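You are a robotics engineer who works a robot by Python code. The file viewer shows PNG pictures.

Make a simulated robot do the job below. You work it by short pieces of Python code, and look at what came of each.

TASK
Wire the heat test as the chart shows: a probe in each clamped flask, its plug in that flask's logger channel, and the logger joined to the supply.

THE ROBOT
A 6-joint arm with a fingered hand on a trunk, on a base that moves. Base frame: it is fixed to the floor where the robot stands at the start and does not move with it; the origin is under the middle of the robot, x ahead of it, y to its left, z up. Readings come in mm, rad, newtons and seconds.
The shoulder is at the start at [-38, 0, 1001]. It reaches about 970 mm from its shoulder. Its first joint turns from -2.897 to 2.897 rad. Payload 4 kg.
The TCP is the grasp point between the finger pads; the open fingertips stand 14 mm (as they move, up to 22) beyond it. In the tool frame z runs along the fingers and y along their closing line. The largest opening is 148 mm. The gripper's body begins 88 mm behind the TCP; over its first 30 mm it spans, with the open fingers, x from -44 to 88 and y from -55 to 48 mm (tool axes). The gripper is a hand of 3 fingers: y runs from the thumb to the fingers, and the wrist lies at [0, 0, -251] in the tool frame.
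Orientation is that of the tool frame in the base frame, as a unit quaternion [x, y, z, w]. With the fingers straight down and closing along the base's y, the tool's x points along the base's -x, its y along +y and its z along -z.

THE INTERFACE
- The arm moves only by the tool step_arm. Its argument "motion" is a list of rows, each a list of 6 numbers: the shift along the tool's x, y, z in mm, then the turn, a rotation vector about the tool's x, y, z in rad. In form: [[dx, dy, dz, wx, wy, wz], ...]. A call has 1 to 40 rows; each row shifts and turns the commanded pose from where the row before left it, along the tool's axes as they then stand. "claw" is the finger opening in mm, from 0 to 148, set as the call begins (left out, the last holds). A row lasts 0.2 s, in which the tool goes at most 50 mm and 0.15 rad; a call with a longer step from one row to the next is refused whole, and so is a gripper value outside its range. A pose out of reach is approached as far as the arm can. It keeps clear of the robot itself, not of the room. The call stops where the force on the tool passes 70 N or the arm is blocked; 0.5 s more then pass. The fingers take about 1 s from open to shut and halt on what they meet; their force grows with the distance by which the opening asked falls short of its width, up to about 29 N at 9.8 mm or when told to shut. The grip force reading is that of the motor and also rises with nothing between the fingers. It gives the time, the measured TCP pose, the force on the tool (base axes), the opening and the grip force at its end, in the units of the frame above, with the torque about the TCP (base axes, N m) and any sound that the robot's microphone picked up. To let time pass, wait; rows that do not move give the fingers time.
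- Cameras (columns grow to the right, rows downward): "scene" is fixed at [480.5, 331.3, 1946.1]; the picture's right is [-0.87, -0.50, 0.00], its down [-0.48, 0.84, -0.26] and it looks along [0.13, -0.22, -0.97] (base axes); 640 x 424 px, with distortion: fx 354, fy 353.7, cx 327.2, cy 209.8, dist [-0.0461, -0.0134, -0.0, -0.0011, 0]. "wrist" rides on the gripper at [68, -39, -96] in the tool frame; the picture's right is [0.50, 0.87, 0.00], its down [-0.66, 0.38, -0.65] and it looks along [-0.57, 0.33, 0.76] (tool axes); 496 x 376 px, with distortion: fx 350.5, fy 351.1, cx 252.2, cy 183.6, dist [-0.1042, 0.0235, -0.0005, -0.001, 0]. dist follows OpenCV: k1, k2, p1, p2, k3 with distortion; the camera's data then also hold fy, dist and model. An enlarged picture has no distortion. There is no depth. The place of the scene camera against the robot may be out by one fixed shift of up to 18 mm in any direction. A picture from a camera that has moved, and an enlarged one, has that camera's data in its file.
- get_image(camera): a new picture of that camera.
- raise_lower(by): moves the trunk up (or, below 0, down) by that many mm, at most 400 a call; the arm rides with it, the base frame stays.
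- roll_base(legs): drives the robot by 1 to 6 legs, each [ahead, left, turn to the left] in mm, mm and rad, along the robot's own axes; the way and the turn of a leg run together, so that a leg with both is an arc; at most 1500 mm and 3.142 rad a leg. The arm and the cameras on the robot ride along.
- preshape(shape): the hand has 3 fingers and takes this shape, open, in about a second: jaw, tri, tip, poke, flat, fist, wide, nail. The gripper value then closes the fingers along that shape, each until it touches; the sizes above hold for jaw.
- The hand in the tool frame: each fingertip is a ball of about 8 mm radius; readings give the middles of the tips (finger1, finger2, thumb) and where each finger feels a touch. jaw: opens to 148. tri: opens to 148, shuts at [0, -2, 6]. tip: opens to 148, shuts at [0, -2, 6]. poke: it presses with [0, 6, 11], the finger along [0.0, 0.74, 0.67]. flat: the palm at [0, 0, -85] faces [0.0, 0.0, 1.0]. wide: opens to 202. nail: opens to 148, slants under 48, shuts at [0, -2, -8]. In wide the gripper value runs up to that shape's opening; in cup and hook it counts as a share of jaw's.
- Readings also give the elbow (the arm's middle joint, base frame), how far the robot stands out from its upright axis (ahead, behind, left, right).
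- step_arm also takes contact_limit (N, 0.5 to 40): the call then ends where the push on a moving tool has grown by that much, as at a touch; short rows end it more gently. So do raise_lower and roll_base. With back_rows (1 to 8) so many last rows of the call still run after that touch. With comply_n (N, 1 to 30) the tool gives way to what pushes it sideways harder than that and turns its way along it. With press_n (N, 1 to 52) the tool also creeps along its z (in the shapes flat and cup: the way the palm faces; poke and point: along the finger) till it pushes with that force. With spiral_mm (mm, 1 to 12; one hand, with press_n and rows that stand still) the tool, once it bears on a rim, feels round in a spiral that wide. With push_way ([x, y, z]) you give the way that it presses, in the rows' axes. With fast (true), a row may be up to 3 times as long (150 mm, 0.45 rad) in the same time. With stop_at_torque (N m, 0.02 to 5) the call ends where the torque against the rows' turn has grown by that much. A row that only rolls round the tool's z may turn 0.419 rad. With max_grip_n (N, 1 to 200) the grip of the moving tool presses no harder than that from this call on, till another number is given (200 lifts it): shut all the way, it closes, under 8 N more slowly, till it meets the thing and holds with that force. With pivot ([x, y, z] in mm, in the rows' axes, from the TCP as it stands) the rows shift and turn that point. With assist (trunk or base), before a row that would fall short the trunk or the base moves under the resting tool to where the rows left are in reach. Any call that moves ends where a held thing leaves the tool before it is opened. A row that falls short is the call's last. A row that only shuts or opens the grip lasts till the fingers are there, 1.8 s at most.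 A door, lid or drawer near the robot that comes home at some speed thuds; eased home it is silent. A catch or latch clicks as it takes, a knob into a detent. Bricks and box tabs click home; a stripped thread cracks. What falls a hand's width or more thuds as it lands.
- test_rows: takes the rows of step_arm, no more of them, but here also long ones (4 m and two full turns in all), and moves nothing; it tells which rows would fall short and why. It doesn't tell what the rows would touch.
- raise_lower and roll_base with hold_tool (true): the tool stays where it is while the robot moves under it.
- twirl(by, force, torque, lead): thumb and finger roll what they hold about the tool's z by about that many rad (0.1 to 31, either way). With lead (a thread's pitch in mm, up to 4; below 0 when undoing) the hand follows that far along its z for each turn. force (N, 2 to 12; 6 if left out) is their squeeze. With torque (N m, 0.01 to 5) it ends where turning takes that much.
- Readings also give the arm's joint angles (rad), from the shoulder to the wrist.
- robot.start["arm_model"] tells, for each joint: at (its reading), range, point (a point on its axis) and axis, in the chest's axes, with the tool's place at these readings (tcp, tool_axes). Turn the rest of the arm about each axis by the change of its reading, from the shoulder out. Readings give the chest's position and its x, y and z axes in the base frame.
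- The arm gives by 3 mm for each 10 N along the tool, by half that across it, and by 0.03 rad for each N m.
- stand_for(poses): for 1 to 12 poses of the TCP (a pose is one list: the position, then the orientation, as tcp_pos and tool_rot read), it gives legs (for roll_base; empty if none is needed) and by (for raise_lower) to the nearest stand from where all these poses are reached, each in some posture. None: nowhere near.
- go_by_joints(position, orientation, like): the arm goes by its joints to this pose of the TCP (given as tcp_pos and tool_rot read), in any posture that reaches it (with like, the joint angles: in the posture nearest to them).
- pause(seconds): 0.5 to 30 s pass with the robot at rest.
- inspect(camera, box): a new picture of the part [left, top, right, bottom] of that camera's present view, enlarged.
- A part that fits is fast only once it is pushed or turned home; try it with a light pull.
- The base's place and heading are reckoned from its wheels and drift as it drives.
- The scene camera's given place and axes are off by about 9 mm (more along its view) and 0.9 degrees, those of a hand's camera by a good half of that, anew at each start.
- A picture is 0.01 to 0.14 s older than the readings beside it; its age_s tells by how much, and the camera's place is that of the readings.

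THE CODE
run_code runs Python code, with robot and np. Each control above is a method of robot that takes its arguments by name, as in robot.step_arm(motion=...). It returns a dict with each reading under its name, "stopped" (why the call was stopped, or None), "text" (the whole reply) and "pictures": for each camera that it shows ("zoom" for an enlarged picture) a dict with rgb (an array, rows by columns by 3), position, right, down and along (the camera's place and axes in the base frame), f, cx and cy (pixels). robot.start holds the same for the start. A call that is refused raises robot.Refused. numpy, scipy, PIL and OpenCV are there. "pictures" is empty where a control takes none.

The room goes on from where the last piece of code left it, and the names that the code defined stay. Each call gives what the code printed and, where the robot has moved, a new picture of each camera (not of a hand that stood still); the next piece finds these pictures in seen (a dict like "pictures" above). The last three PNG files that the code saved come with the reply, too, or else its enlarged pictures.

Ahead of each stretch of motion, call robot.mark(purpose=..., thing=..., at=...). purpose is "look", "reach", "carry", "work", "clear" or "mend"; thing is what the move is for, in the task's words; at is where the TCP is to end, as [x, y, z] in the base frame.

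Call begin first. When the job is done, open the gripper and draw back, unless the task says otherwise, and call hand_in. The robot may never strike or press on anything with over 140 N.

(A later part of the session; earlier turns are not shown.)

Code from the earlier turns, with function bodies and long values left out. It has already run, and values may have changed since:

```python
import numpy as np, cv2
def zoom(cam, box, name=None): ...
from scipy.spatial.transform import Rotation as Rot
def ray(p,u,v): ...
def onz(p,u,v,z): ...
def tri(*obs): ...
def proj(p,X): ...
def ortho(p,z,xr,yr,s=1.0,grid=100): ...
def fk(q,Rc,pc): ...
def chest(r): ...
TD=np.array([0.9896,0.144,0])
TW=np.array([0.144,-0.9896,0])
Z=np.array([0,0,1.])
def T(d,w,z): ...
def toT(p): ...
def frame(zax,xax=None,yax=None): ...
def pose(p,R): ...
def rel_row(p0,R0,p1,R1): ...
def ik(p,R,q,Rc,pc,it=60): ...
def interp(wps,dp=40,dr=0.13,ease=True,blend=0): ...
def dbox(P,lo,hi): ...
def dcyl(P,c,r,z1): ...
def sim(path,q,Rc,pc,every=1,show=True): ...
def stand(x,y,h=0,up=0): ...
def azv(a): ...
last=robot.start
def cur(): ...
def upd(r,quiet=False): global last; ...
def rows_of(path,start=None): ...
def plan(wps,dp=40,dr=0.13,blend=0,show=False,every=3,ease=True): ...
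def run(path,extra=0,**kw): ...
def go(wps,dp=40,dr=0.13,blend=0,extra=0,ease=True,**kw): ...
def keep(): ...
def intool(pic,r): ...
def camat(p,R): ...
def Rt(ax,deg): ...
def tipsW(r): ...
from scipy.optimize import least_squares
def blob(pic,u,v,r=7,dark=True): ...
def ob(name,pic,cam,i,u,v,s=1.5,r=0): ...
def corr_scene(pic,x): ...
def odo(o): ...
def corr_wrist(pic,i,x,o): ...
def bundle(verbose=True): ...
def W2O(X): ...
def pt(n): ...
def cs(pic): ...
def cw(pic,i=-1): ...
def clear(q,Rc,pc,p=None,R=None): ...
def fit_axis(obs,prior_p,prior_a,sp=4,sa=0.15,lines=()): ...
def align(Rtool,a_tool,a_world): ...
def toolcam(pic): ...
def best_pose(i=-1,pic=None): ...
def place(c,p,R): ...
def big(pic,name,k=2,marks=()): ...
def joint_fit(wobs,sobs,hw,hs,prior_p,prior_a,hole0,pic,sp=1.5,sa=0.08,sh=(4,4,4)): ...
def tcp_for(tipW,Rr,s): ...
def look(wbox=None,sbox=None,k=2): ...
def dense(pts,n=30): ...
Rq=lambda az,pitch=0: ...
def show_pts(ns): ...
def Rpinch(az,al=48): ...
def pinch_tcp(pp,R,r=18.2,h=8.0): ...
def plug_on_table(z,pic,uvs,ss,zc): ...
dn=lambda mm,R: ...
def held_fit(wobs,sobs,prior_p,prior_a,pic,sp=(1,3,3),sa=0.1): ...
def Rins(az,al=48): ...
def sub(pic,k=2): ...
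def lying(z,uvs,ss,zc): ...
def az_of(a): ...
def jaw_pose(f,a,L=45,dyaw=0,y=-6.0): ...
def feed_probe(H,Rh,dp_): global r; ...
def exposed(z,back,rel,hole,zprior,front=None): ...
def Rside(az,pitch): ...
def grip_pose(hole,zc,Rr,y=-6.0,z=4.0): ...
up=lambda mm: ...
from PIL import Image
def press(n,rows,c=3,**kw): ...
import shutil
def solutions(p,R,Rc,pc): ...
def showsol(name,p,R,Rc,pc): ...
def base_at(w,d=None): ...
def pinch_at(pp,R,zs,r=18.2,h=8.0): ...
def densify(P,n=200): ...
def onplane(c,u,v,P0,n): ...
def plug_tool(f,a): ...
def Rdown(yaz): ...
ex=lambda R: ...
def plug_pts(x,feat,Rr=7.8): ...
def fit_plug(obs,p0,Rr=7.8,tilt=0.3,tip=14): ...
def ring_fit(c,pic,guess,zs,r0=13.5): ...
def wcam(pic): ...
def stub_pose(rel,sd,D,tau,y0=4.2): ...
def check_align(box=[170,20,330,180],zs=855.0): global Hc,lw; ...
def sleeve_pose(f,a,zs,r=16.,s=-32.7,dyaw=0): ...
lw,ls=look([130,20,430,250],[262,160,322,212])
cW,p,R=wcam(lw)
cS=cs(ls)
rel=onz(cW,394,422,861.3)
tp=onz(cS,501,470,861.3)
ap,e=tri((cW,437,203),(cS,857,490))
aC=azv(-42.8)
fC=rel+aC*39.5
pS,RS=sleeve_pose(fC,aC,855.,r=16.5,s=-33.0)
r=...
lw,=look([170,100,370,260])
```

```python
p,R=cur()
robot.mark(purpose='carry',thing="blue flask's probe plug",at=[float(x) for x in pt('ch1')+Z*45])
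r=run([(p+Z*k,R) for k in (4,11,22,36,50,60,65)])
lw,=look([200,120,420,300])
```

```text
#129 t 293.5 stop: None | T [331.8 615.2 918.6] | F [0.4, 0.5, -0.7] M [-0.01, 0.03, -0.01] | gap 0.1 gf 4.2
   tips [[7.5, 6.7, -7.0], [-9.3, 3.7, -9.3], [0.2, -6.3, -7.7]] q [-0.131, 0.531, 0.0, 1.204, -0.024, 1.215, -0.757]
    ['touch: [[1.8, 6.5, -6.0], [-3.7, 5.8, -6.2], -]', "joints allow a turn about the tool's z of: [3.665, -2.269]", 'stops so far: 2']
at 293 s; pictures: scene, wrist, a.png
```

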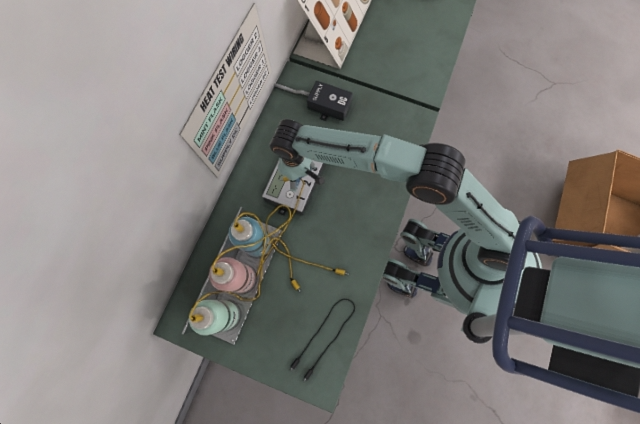

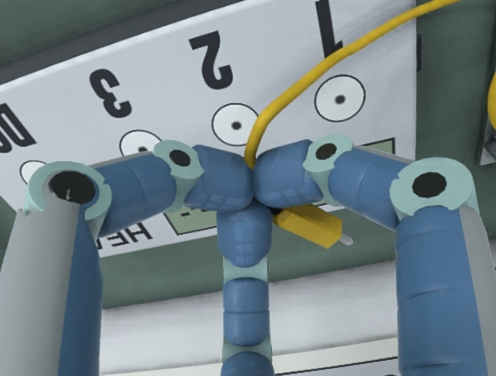

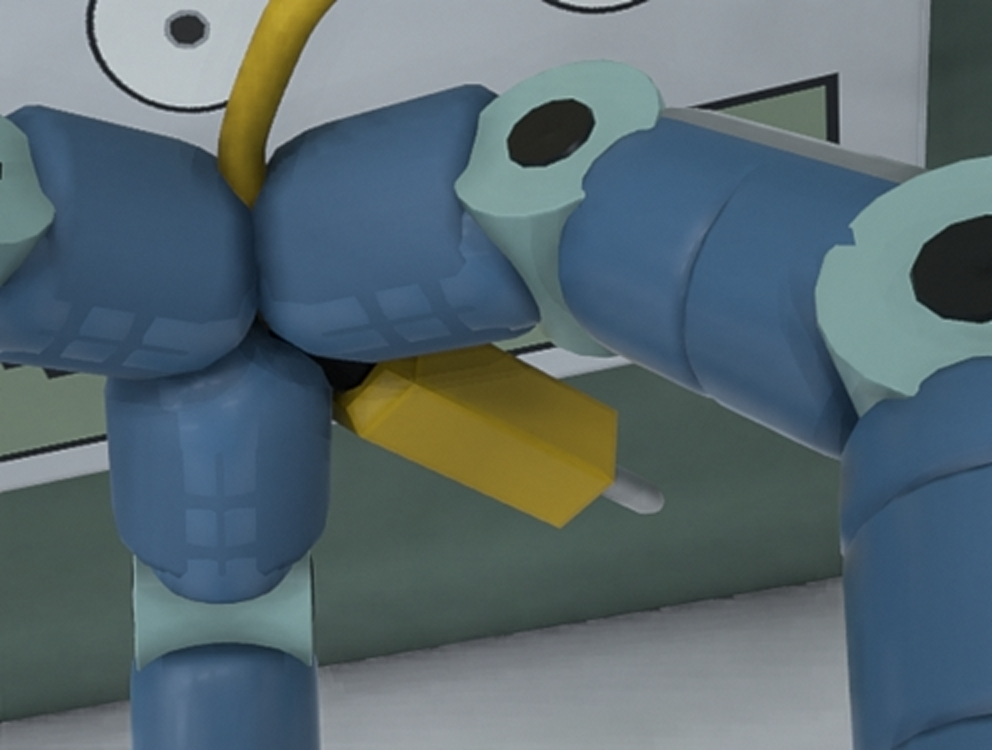

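```python
def fit_any(obs,f0,a0,Rr=7.8,prior=None,sa=0.3,quiet=False):
    """plug pose from corners; obs: (camera,s,k,u,v,sigma); prior: (s,point,sigma)"""
    a0=np.array(a0,float)/np.linalg.norm(a0);u1=np.cross(a0,[0.3,0.2,0.9]);u1/=np.linalg.norm(u1);u2=np.cross(a0,u1)
    def pts(x,feat):
        a=a0+x[3]*u1+x[4]*u2;a/=np.linalg.norm(a);e1=u1-a*(u1@a);e1/=np.linalg.norm(e1);e2=np.cross(a,e1);out=[]
        for s,k in feat:
            P=x[:3]+a*s
            if k is not None: ph=x[5]+k*np.pi/3*sg;P=P+Rr*(np.cos(ph)*e1+np.sin(ph)*e2)
            out.append(P)
        return out,a
    def res(x):
        P,a=pts(x,[(o[1],o[2]) for o in obs])
        r=np.r_[np.concatenate([(proj(o[0],Pi)[0]-o[3:5])/o[5] for o,Pi in zip(obs,P)]),x[3:5]/sa]
        return r if prior is None else np.r_[r,(x[:3]+a*prior[0]-prior[1])/prior[2]]
    best=None
    for sg in (1,-1):
        for ph in np.arange(0,6.28,1.0):
            s=least_squares(res,np.r_[f0,0,0,ph])
            if best is None or s.cost<best[0].cost: best=(s,sg)
    s,sg=best;x=s.x;a=pts(x,[])[1];sd=np.sqrt(np.diag(np.linalg.pinv(s.jac.T@s.jac)))
    if not quiet: print('front',x[:3].round(1),'+-',sd[:3].round(1),'axis',a.round(3).tolist(),'+-',np.degrees(sd[3:5]).round(1),'rms',np.sqrt(np.mean(s.fun**2)).round(2))
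    return x[:3],a
ct=toolcam(lw)
obs=[(ct,0,-1,617,410,2),(ct,0,0,614,480,2),(ct,0,1,561,528,2),(ct,-27.5,0,414,388,3),(ct,-27.5,1,358,432,3),(ct,13,None,653,501,3)]
pf,pa=fit_any(obs,[-3,42,0],[0,1,0.15],prior=(-36,np.array([-1,6,-6.]),2.5))
print('s=-36',pf-36*pa,'droop',np.degrees(np.arcsin(pa[2])))
def Rup(az): return align(frame(azv(az),yax=-Z),pa,-Z)
H=pt('ch1');H[2]=855
RI=Rup(25);pI=tcp_for(H+Z*12,RI,14)
print(toT(pI),np.degrees(np.arcsin(-RI[2,2])))
p,R=cur()
Rm=Rot.from_rotvec(np.cross(Z,azv(55))*np.radians(-25)).as_matrix()@Rdown(-120)
print(az_of(Rm[:,2]),np.degrees(np.arcsin(-Rm[2,2])))
path=plan([(T(335,598,950),Rdown(-85)),(T(340,585,950),Rm),(pI+Z*14,RI),(pI,RI)],dp=15,dr=0.12,blend=2,show=True,every=3)
```

```text
front [-8.2 45.4  1.4] +- [0.8 0.9 1. ] axis [-0.141, 0.986, 0.09] +- [0.8 0.5] rms 1.12
s=-36 [-3.1   9.95 -1.86] droop 5.141869026503154
[346.6  575.37 927.08] 5.141869026503156
55.0 64.99944800609394
0 [332. 614. 921.] [-0.13  0.53  1.2  -0.03  1.22 -0.81] (72, 'knuckle', 'logger')  
3 [334. 606. 936.] [-0.15  0.52  1.17 -0.03  1.26 -1.14] (87, 'knuckle', 'logger')  
6 [335. 598. 947.] [-0.18  0.51  1.16 -0.09  1.27 -1.43] (97, 'knuckle', 'logger')  
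9 [337. 592. 950.] [-0.26  0.47  1.25 -0.28  1.17 -1.57] (94, 'knuckle', 'logger')  
12 [340. 586. 950.] [-0.35  0.41  1.42 -0.55  1.02 -1.58] (83, 'knuckle', 'blue')  
15 [342. 583. 948.] [-0.44  0.35  1.65 -1.01  0.86 -1.33] (76, 'knuckle', 'blue')  
18 [344. 580. 945.] [-0.49  0.35  1.87 -1.59  0.87 -0.9 ] (69, 'knuckle', 'logger')  
21 [345. 577. 942.] [-0.5   0.42  2.03 -2.09  1.08 -0.58] (57, 'knuckle', 'logger')  
24 [347. 575. 931.] [-0.46  0.52  2.09 -2.35  1.29 -0.46] (36, 'knuckle', 'logger')  
25 [347. 575. 927.] [-0.46  0.53  2.09 -2.35  1.29 -0.45] (32, 'knuckle', 'logger')  
rows 26 worst (32, 'knuckle', 'logger', 25) max dq [0.03 0.04 0.08 0.2  0.1  0.15]
at 293 s; pictures: none, as the robot has not moved
```

```python
ls,=look(None,[266,170,306,205])
z129=lw
```

```text
at 293 s; pictures: b.png
```

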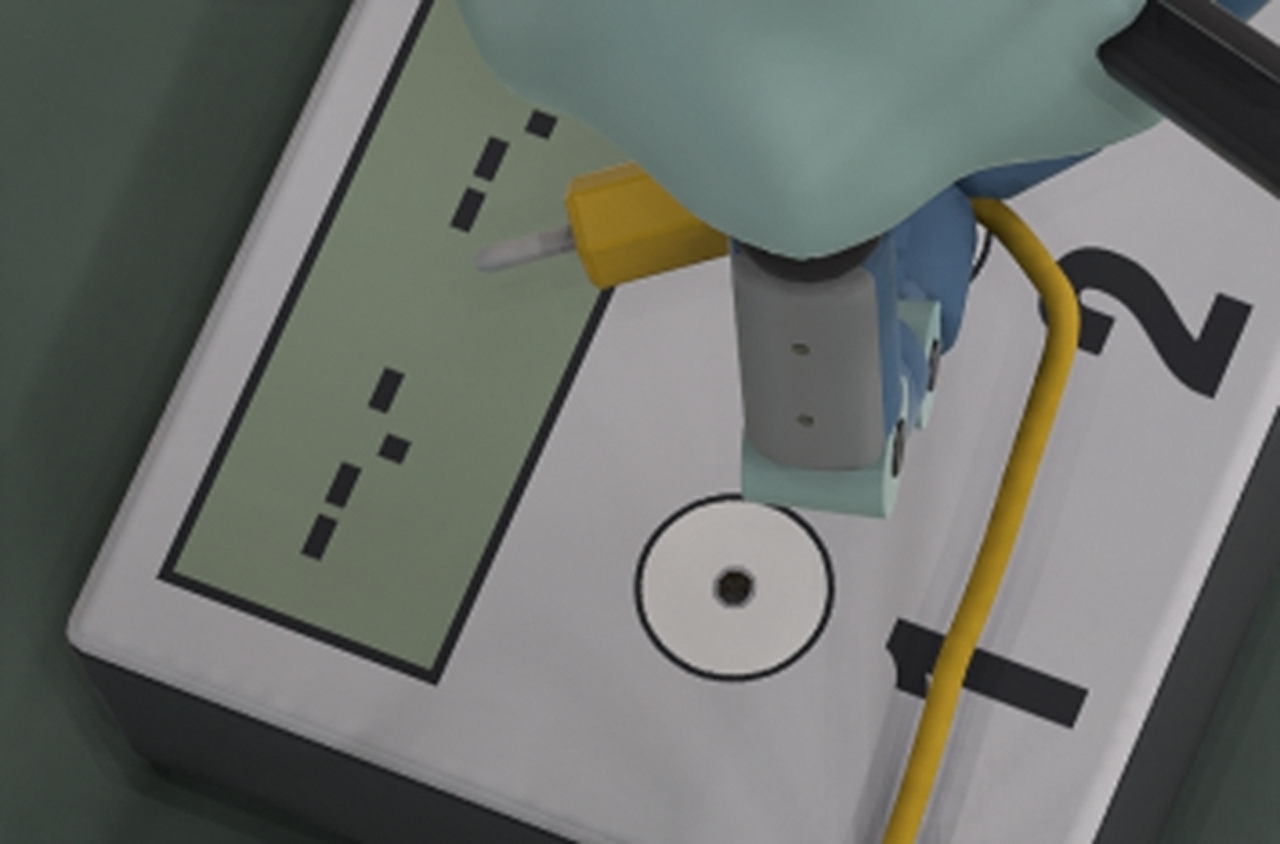

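```python
def scene_tool(z,p,R):
    c=dict(cs(z));c['position']=R.T@(c['position']-p)
    for k in('right','down','along'): c[k]=R.T@c[k]
    return c
p,R=best_pose(-1,z129);cst=scene_tool(ls,p,R)
print(tri((ct,657,503),(cst,478,264)))
obs2=obs[:5]+[(ct,14,None,658,503,3),(cst,14,None,478,264,8),(cst,0,None,583,236,8)]
pf,pa=fit_any(obs2,[-3,42,0],[0,1,0.15],prior=(-36,np.array([-1,6,-6.]),2.0))
print('s=-36',pf-36*pa,'droop',np.degrees(np.arcsin(pa[2])),'tip',pf+14*pa)
```

```text
(array([-7.16, 55.2 , -2.04]), [0.6, 0.6])
front [-6.1 43.  -1.2] +- [0.5 0.5 0.6] axis [-0.161, 0.981, 0.112] +- [0.6 0.4] rms 1.26
s=-36 [-0.27  7.67 -5.21] droop 6.411409343792252 tip [-8.32 56.7   0.37]
at 293 s; pictures: none, as the robot has not moved
```

```python
RI=Rup(25);pI=tcp_for(H+Z*12,RI,14)
path=plan([(T(335,598,948),Rdown(-85)),(T(340,585,948),Rm),(pI+Z*12,RI),(pI,RI)],dp=15,dr=0.14,blend=2)
r=run(path,extra=1)
lw,ls=look([250,150,430,300],[266,170,306,205])
```

```text
rows 23 worst (30, 'knuckle', 'logger', 22) max dq [0.03 0.04 0.09 0.22 0.11 0.16]
#130 t 298.5 stop: None | T [349.7 575.2 924.4] | F [-0.6, 0.0, 0.0] M [0.03, -0.01, 0.01] | gap 0.1 gf 5.5
   tips [[7.5, 6.7, -7.0], [-9.3, 3.1, -9.1], [0.2, -5.6, -6.6]] q [-0.461, 0.529, 0.0, 2.077, -2.337, 1.267, -0.482]
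    ['touch: [[1.9, 4.7, -4.8], [-3.7, 5.7, -5.5], -]', "joints allow a turn about the tool's z of: [3.491, -2.443]", 'stops so far: 2']
at 299 s; pictures: scene, wrist, a.png, b.png
```

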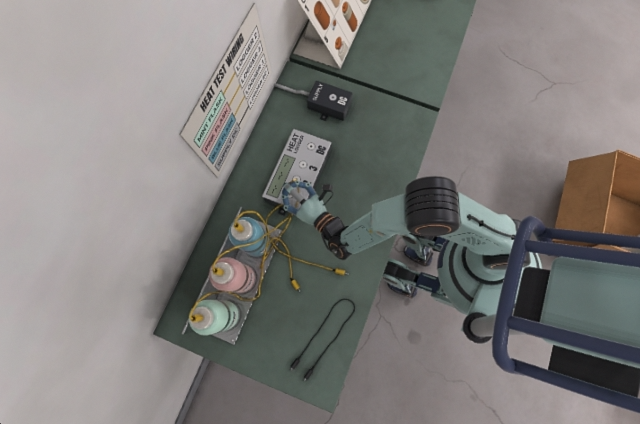

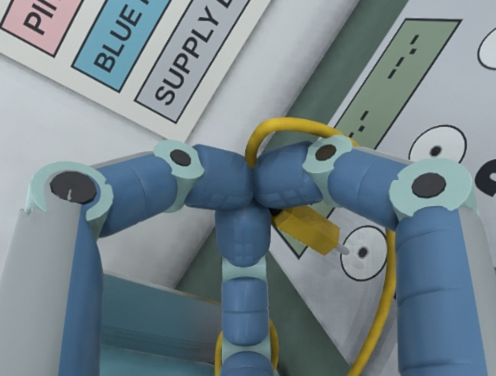

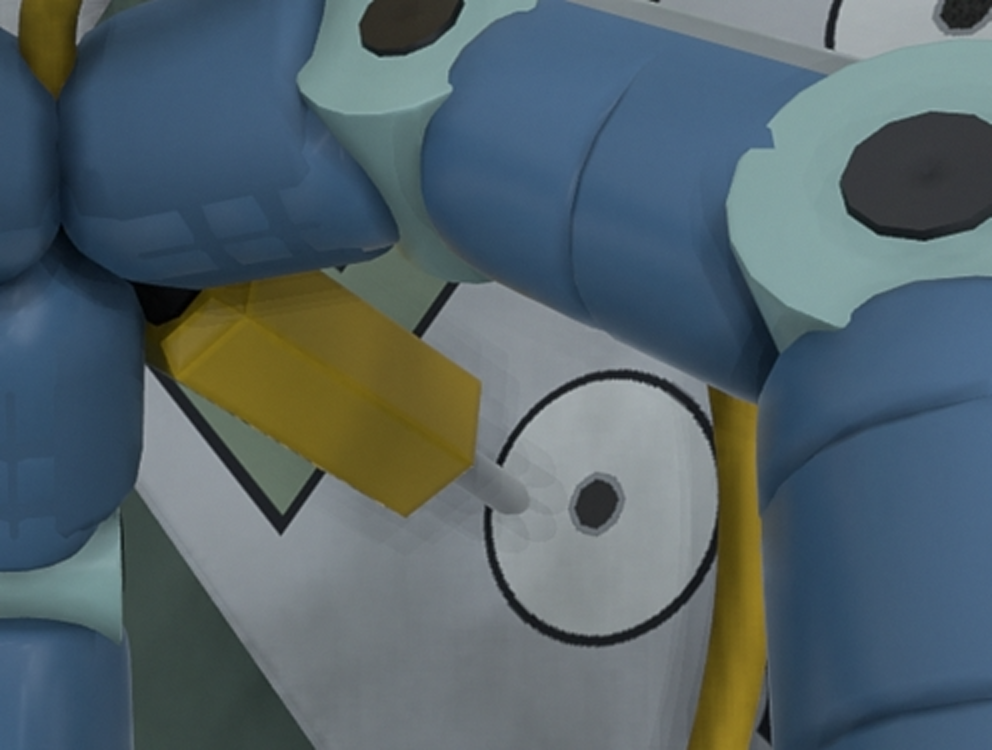

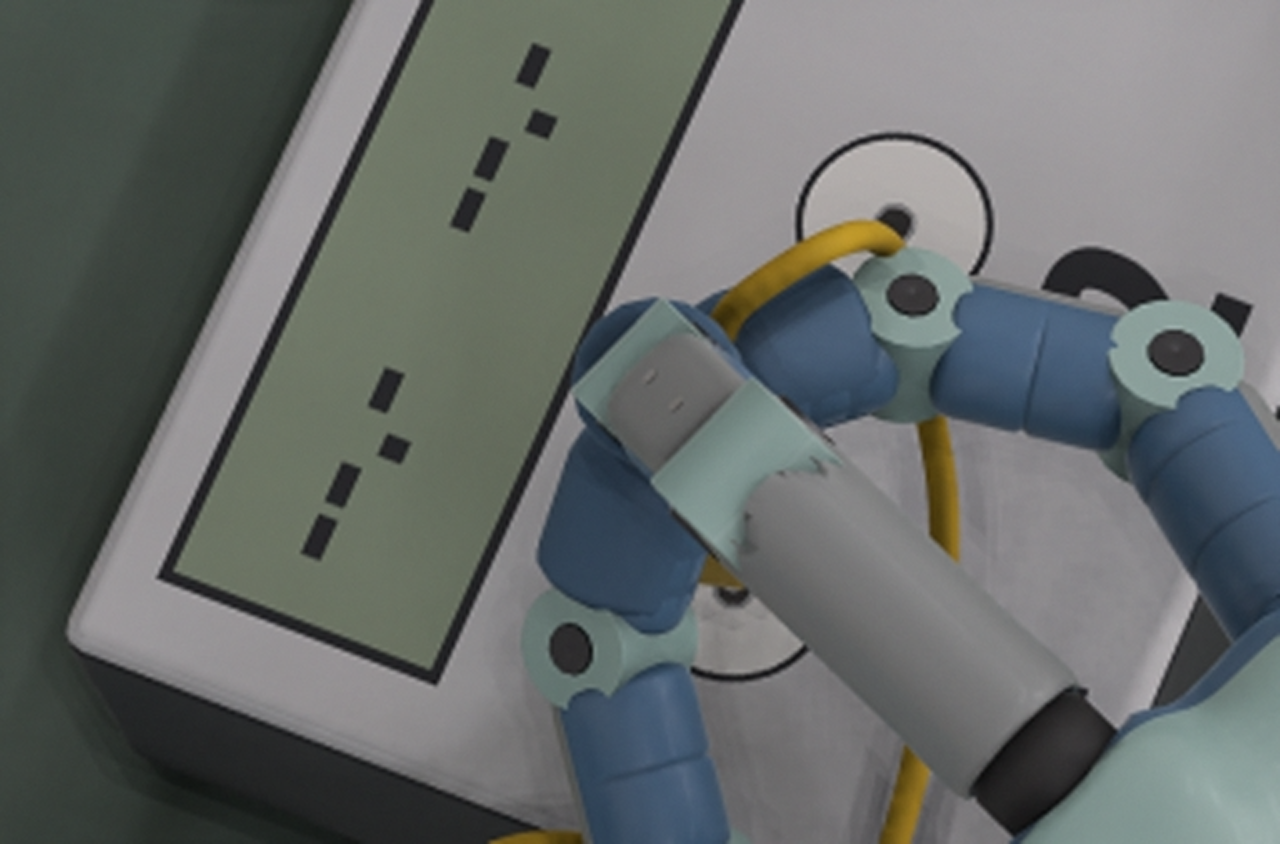

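```python
ct=toolcam(lw);cW,p,R=wcam(lw)
obs=[(ct,0,-1,481,383,3),(ct,0,0,474,465,3),(ct,0,1,406,517,3),(ct,-27.5,0,243,318,4),(ct,-27.5,1,178,376,4),(ct,13.5,None,521,505,4)]
for sg in (0.8,3):
    pf,pa=fit_any(obs,pf,pa,prior=(-36,np.array([-0.3,7.7,-5.2]),sg))
    print('s=-36',pf-36*pa,'tip',pf+14*pa,'lean d,w',np.degrees([(R@pa)@TD,(R@pa)@TW]))
    print('tip',toT(p+R@(pf+14*pa)).round(1))
Hc=ring_fit(cW,lw,H,855,12.7);print(toT(onz(cW,597,503,855)))
cS=cs(ls);print(proj(cS,np.array([p+R@pf,p+R@(pf+14*pa)])),proj(cS,tipsW(last)))
```

```text
front [-8.8 43.2 -3.4] +- [0.4 0.4 0.5] axis [-0.226, 0.974, 0.031] +- [0.6 0.5] rms 1.16
s=-36 [-0.66  8.19 -4.51] tip [-11.97  56.87  -2.97] lean d,w [-2.39 -5.32]
tip [342.6 568.8 866.5]
front [-11.4  46.1  -0.5] +- [1.  1.1 1.1] axis [-0.204, 0.979, 0.003] +- [0.9 0.6] rms 0.91
s=-36 [-4.02 10.84 -0.59] tip [-14.24  59.78  -0.46] lean d,w [-4.4  -4.86]
tip [345.3 568.1 863. ]
ring [344.6 571.5 855. ] r 12.65 n 54 rms 0.14
[344.75 571.4  855.  ]
[[697.63 556.44]
 [713.18 598.9 ]] [[743.96 399.75]
 [652.77 498.29]
 [671.95 411.85]]
at 299 s; pictures: none, as the robot has not moved
```

```python
z130,z130s=lw,ls
zz_=robot.inspect(camera='scene',box=[280,186,298,202])['pictures']['zoom'];big(zz_,'b.png',2);ls=sub(zz_,2)
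cS=cs(ls)
import cv2
img=cv2.resize(zz_['rgb'],None,fx=2,fy=2,interpolation=cv2.INTER_CUBIC).copy()
for sg,col in ((0.8,(255,0,0)),(3,(0,255,0))):
    f_,a_=fit_any(obs,pf,pa,prior=(-36,np.array([-0.3,7.7,-5.2]),sg),quiet=True)
    o,d=ray(ct,474,465);v=o+d*((f_-o)@a_)/(d@a_)-f_;v*=7.8/np.linalg.norm(v)
    P=[p+R@(f_+Rot.from_rotvec(a_*k*np.pi/3).apply(v)) for k in range(6)]
    cv2.polylines(img,[proj(cS,np.array(P)).round().astype(np.int32)],True,col,1)
Image.fromarray(img).save('b.png')
```

```text
at 299 s; pictures: b.png
```

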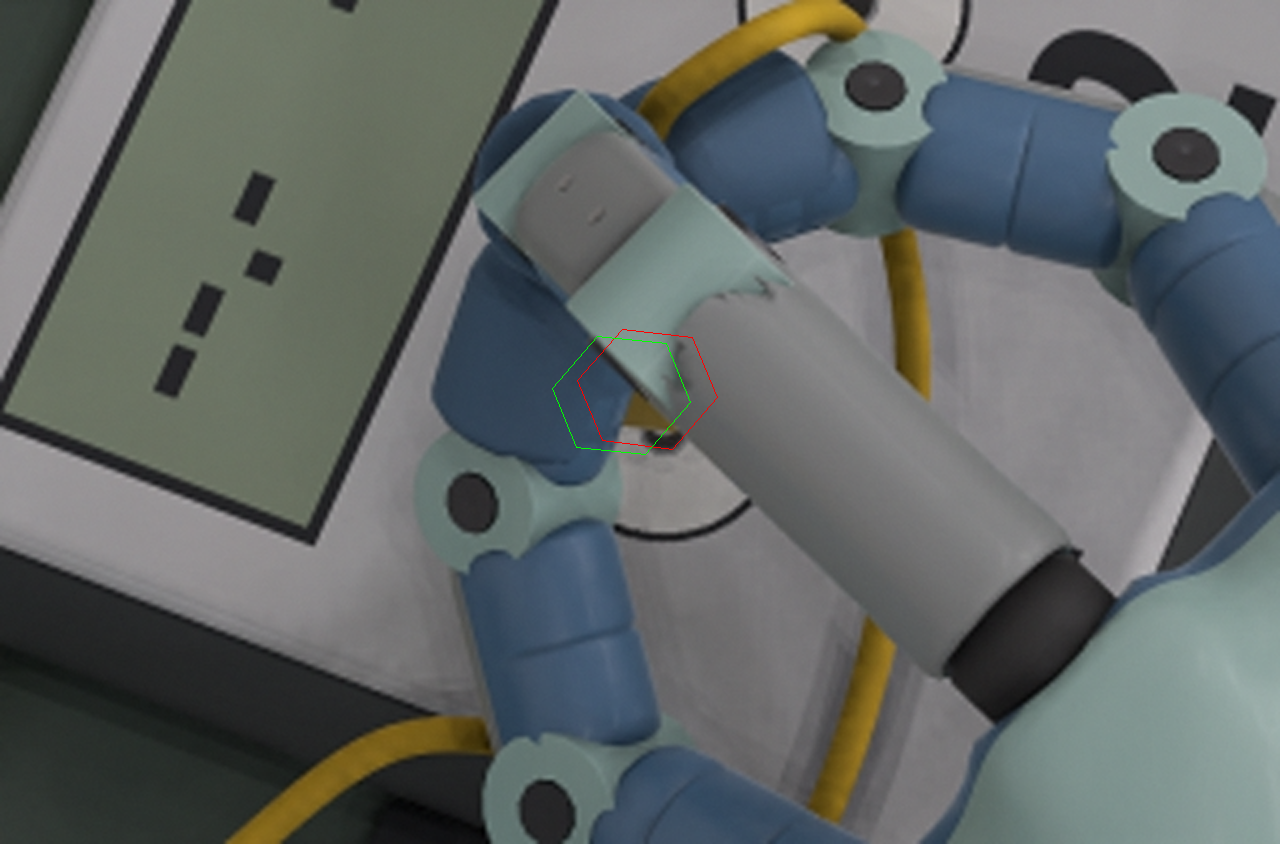

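```python
pf,pa=fit_any(obs,pf,pa,prior=(-36,np.array([-0.3,7.7,-5.2]),0.8))
p,R=best_pose(-1,z130)
RI=align(R,pa,-Z)
rayd=RI@(pf+14*pa-toolcam(z130)['position']);rayd/=-rayd[2];print(toT(rayd+T(0,0,0)))
pI=tcp_for(Hc-rayd*4,RI,14)
p0,R0=cur()
dR=RI@R.T;tgt=(p0+(pI-p),dR@R0)
r=go([tgt],dp=4,dr=0.035,extra=1)
lw,=look([280,190,420,300])
ct=toolcam(lw);cW,p,R=wcam(lw);Hc=ring_fit(cW,lw,Hc,855,12.7)
print('pred tip px',proj(ct,pf+14*pa),'front',proj(ct,pf),'hole',proj(cW,Hc),'offset',toT(Hc)-toT(p+R@(pf+14*pa)))
```

```text
front [-8.8 43.2 -3.4] +- [0.4 0.4 0.5] axis [-0.226, 0.974, 0.031] +- [0.6 0.5] rms 1.16
[ 0.92 -0.13 -1.  ]
rows 4 worst (18, 'knuckle', 'logger', 3) max dq [0.   0.02 0.   0.01 0.04 0.01]
#131 t 299.8 stop: None | T [344.6 573.4 917.8] | F [0.4, -0.2, 0.3] M [-0.02, 0.0, -0.01] | gap 0.1 gf 5.4
   tips [[7.5, 6.7, -7.0], [-9.3, 3.1, -9.1], [0.2, -5.6, -6.6]] q [-0.466, 0.59, 0.0, 2.08, -2.365, 1.389, -0.499]
    ['touch: [[2.4, 5.4, -5.6], [-3.9, 4.1, -5.7], -]', "joints allow a turn about the tool's z of: [3.491, -2.443]", 'stops so far: 2']
ring [344.8 572.1 855. ] r 12.58 n 58 rms 0.1
pred tip px [[459.49 414.56]] front [[323.23 325.46]] hole [[452.33 408.61]] offset [ 4.62 -0.6  -4.14]
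at 300 s; pictures: scene, wrist, a.png
```

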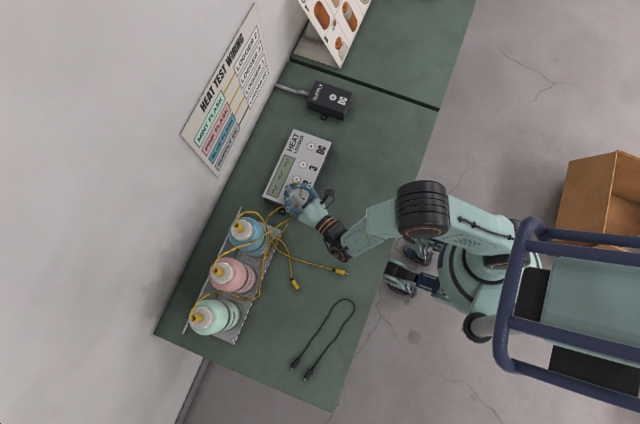

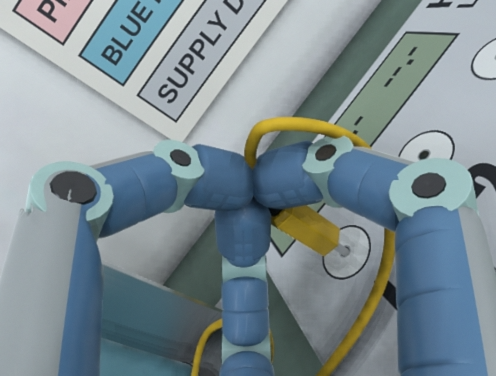

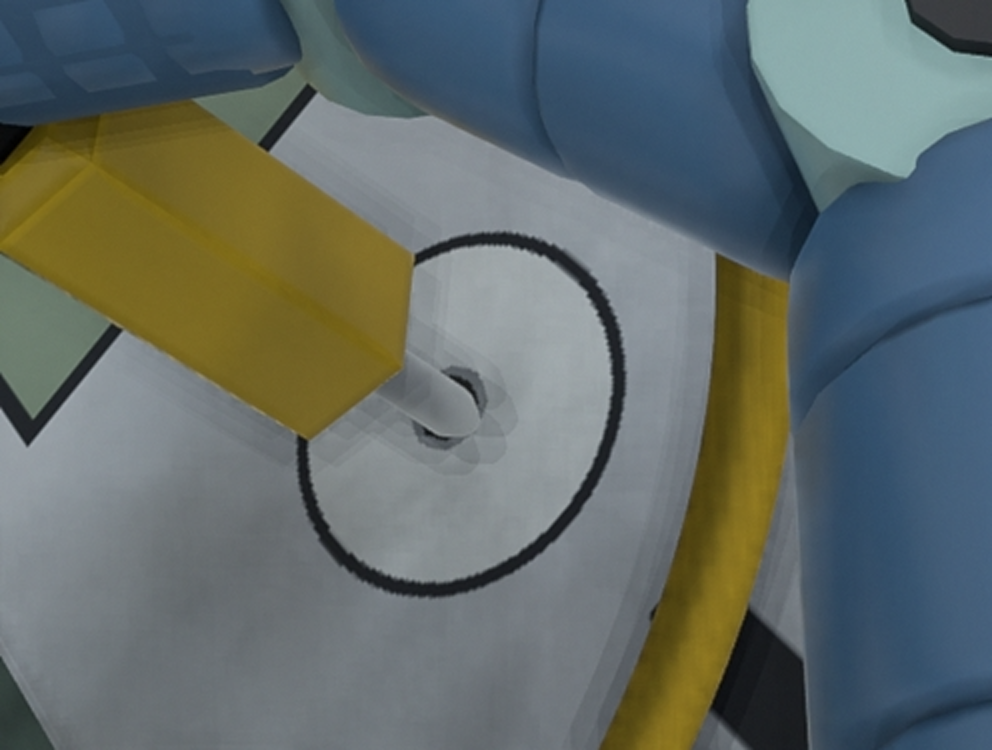

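```python
p,R=cur()
robot.mark(purpose='work',thing="blue flask's probe plug into logger channel 1",at=[float(x) for x in p-Z*18])
o=TD*4.3-TW*0.6
r=run([(p+o*.5-Z*1.0,R),(p+o*.9-Z*2.5,R),(p+o-Z*4,R),(p+o-Z*6,R),(p+o-Z*8,R)],extra=1,contact_limit=3)
lw,=look([280,190,420,300])
```

```text
#132 t 301.1 stop: None | T [349.6 570.2 909.2] | F [0.0, 0.1, 1.2] M [0.03, 0.02, 0.0] | gap 0.1 gf 5.1
   tips [[7.5, 6.7, -7.0], [-9.3, 3.1, -9.1], [0.2, -5.6, -6.6]] q [-0.464, 0.614, 0.0, 2.059, -2.368, 1.391, -0.496]
    ['touch: [[1.7, 5.0, -4.8], [-3.0, 5.0, -6.3], -]', "joints allow a turn about the tool's z of: [3.491, -2.443]", 'stops so far: 2']
at 301 s; pictures: scene, wrist, a.png
```

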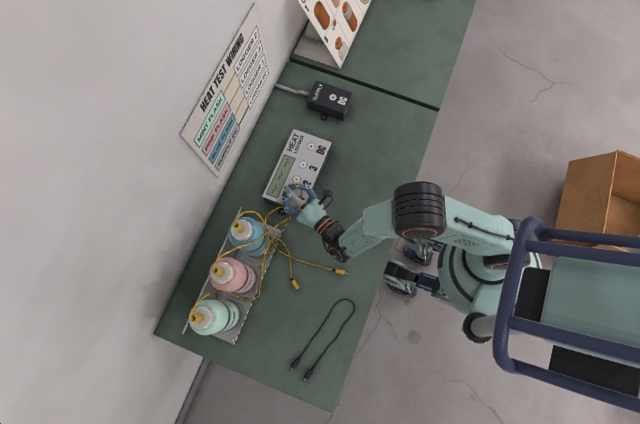

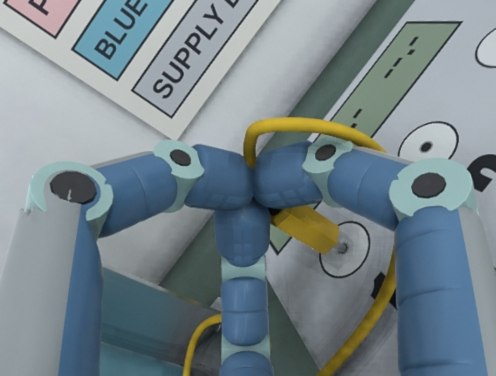

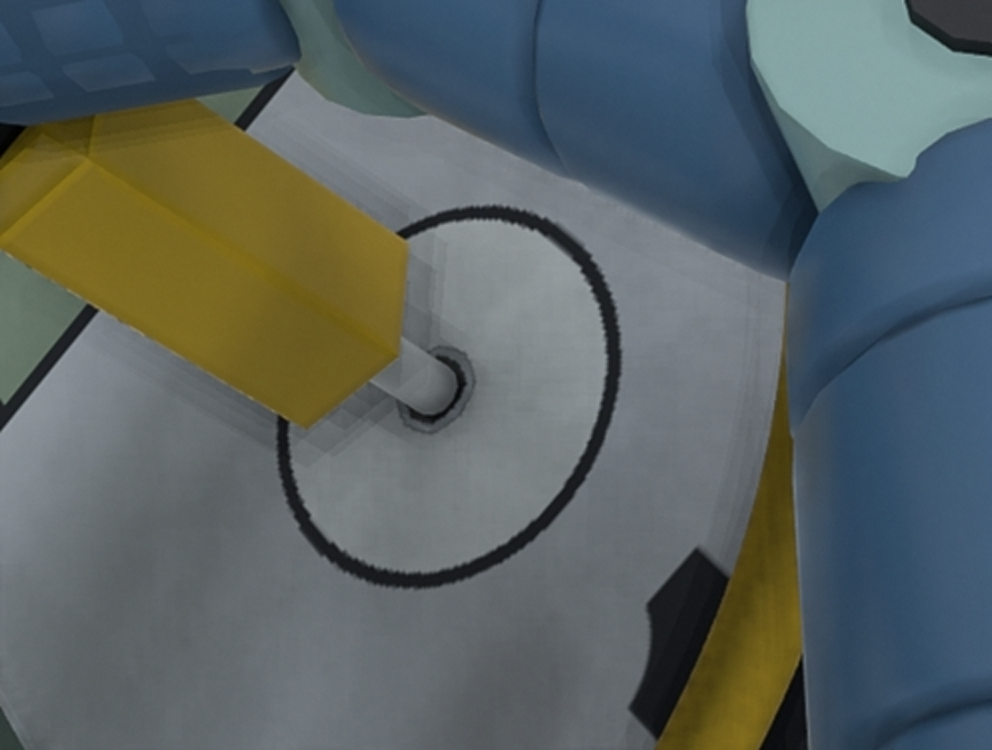

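```python
W=seen['wrist'];cF=toolcam(W)
def on_cap(u,v,ang,side):
    e=np.array([np.cos(np.radians(ang)),np.sin(np.radians(ang)),0]);t=np.array([-e[1],e[0],0])
    X=onplane(cF,u,v,t*8.5*side,t);return X@e,X[2]
print('finger1 knuckle r,z',on_cap(428,183,30,-1),'joint',on_cap(326,151,30,-1))
print('thumb knuckle r,z',on_cap(73,186,-90,1),'joint',on_cap(180,157,-90,1))
p,R=cur()
def low_points(p,R,rk=47,zk=-42,rj=26,zj=-19):
    out=[]
    for ang in (30,150,270):
        e=np.array([np.cos(np.radians(ang)),np.sin(np.radians(ang)),0]);t=np.array([-e[1],e[0],0])
        for r_,z_,rad in ((rk,zk,9),(rj,zj,8),(36,-30,8),(42,-65,9)):
            P=np.array([e*r_+[0,0,z_]+t*sg*8.5+rad*(np.cos(a)*e+[0,0,np.sin(a)]) for sg in(-1,1) for a in np.linspace(0,6.28,16)])@R.T+p
            out.append((ang,r_,toT(P[P[:,2].argmin()]).round(0).tolist()))
    return [o for o in out if o[2][2]<875]
for o in low_points(p-Z*13,R): print(o)
print('palm low',toT(p-Z*13+R@np.array([-10,46,-95])).round(0))
```

```text
finger1 knuckle r,z (np.float64(51.73406910701399), np.float64(-40.34609267803956)) joint (np.float64(32.27896475801853), np.float64(-15.106772896378445))
thumb knuckle r,z (np.float64(48.070425487115834), np.float64(-38.29278307582665)) joint (np.float64(26.176251544704808), np.float64(-13.327402964517546))
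(30, 47, [289.0, 598.0, 873.0])
(150, 47, [326.0, 520.0, 853.0])
(150, 26, [340.0, 545.0, 867.0])
(150, 36, [333.0, 533.0, 861.0])
(150, 42, [304.0, 513.0, 857.0])
palm low [263. 529. 852.]
at 301 s; pictures: none, as the robot has not moved
```

```python
r=press(12,8,c=None,max_grip_n=15)
lw,=look([250,150,430,300])
```

```text
#133 t 303.0 stop: None | T [348.4 572.  900.5] | F [-0.3, 0.2, 8.9] M [0.01, 0.09, -0.01] | gap 0.1 gf 5.5
   tips [[8.4, 5.6, -7.0], [-9.4, 1.4, -9.9], [0.5, -6.1, -6.6]] q [-0.461, 0.637, 0.0, 2.054, -2.374, 1.405, -0.482]
    ['mean force: [-0.1, 0.01, 5.2]', 'touch: [[2.1, 5.1, -5.5], [-3.0, 1.5, -4.1], -]', "joints allow a turn about the tool's z of: [3.491, -2.443]", 'stops so far: 2']
at 303 s; pictures: scene, wrist, a.png
```

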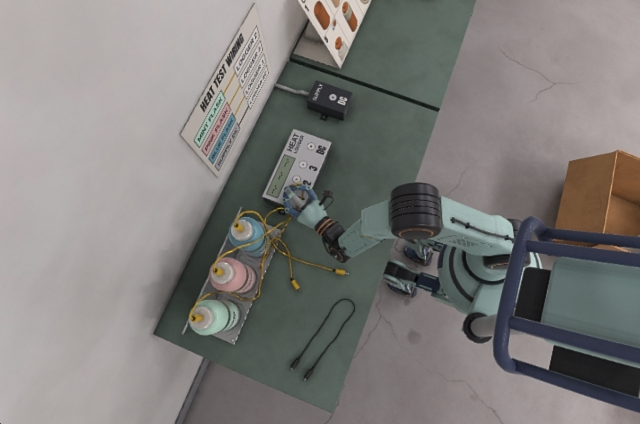

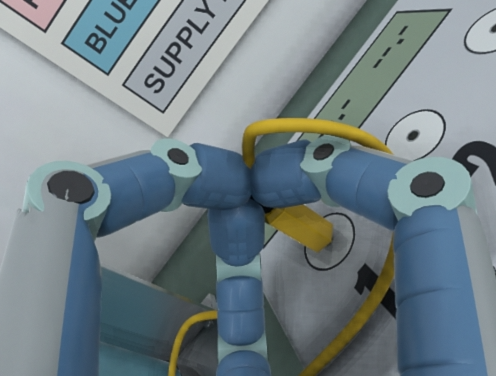

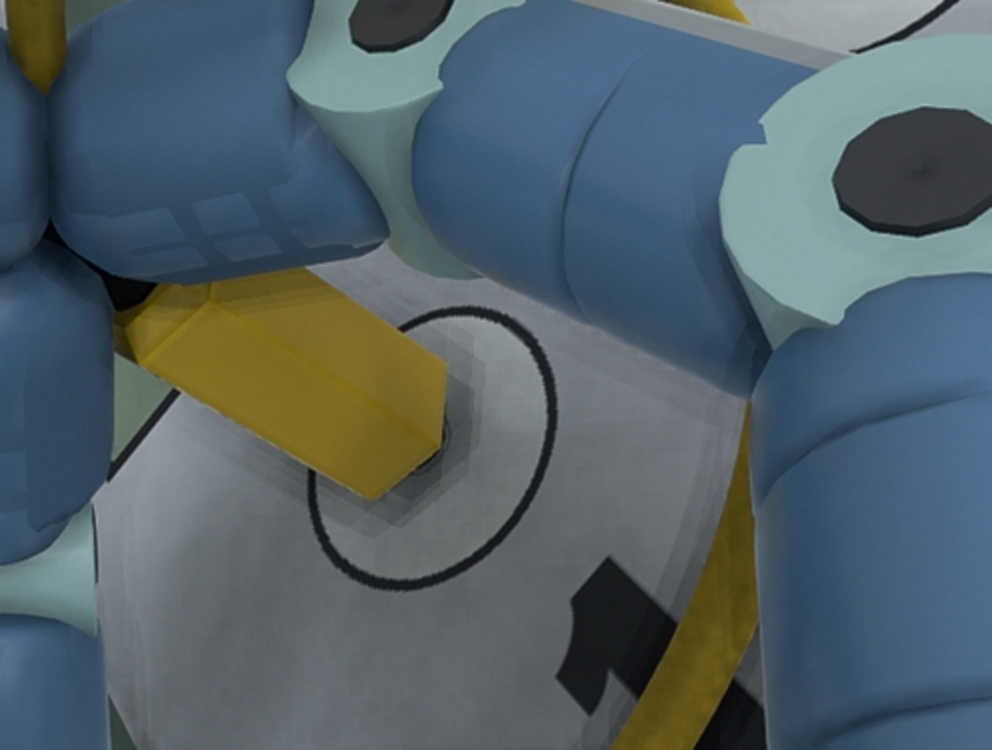

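```python
r=press(18,9,c=None)
lw,=look([230,140,410,290])
```

```text
#134 t 305.0 stop: None | T [350.4 572.8 893.5] | F [0.2, -1.4, 16.1] M [0.02, 0.04, -0.01] | gap 0.1 gf 14.7
   tips [[7.1, 4.1, -6.8], [-8.9, -0.7, -10.0], [0.5, -6.1, -6.6]] q [-0.461, 0.66, 0.0, 2.046, -2.377, 1.415, -0.471]
    ['mean force: [-0.08, -0.37, 12.16]', 'touch: [[2.0, 4.2, -6.5], [-3.4, -1.6, -4.3], [-3.2, -3.2, -5.7]]', "joints allow a turn about the tool's z of: [3.316, -2.443]", 'heard: snap', 'stops so far: 2']
at 305 s; pictures: scene, wrist, a.png
```

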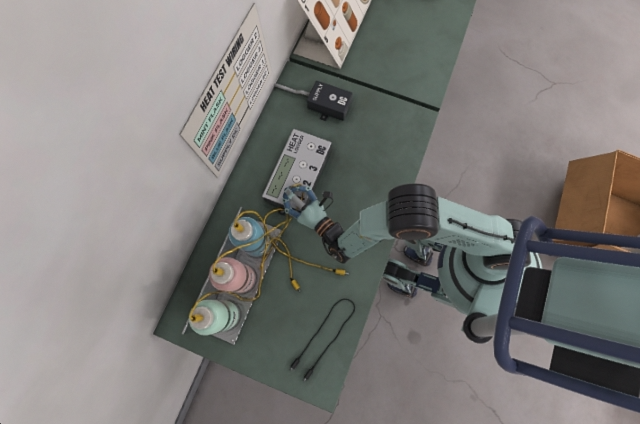

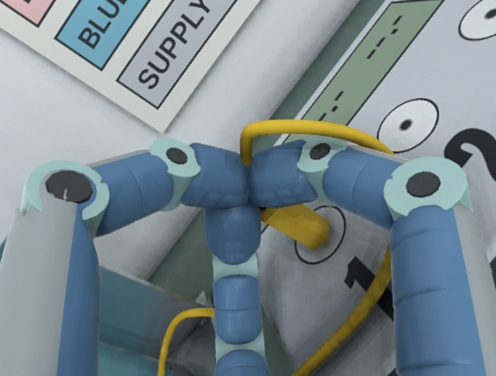

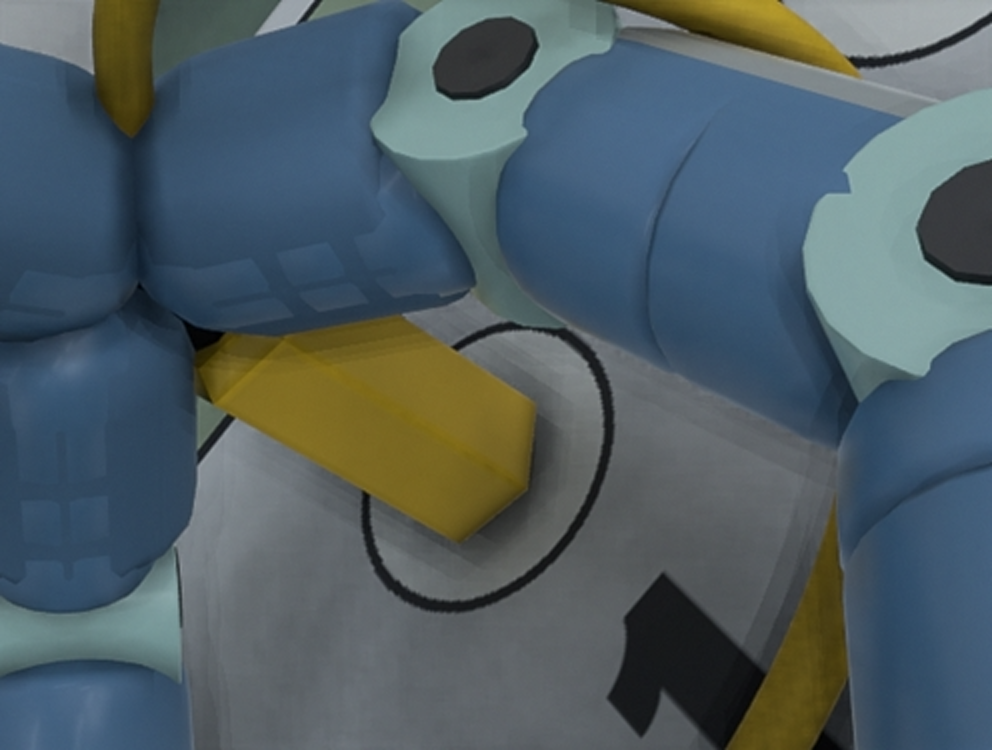

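```python
p,R=cur()
u=np.r_[R[:2,2],0];u/=np.linalg.norm(u)
robot.mark(purpose='clear',thing="blue flask's probe plug",at=[float(x) for x in p+Z*45-u*75])
path=[(p+Z*5,R),(p+Z*9,R),(p+Z*13-u*8,R),(p+Z*20-u*26,R),(p+Z*32-u*52,R),(p+Z*42-u*70,R)]
r=run(path,claw=24)
ls,=look(None,[215,160,365,310]);shutil.copy('b.png','c.png')
lw,=look([100,60,496,376])
```

```text
#135 t 306.7 stop: None | T [285.7 541.8 928.8] | F [0.3, 0.3, -0.7] M [-0.02, -0.01, -0.02] | gap 25.0 gf 0.0
   tips [[17.2, 9.6, -7.9], [-16.5, 10.3, -8.8], [0.1, -20.9, -8.5]] q [-0.595, 0.527, 0.0, 2.231, -2.253, 1.485, -0.471]
    ["joints allow a turn about the tool's z of: [3.491, -2.443]", 'stops so far: 2']
at 307 s; pictures: scene, wrist, b.png, c.png, a.png
```

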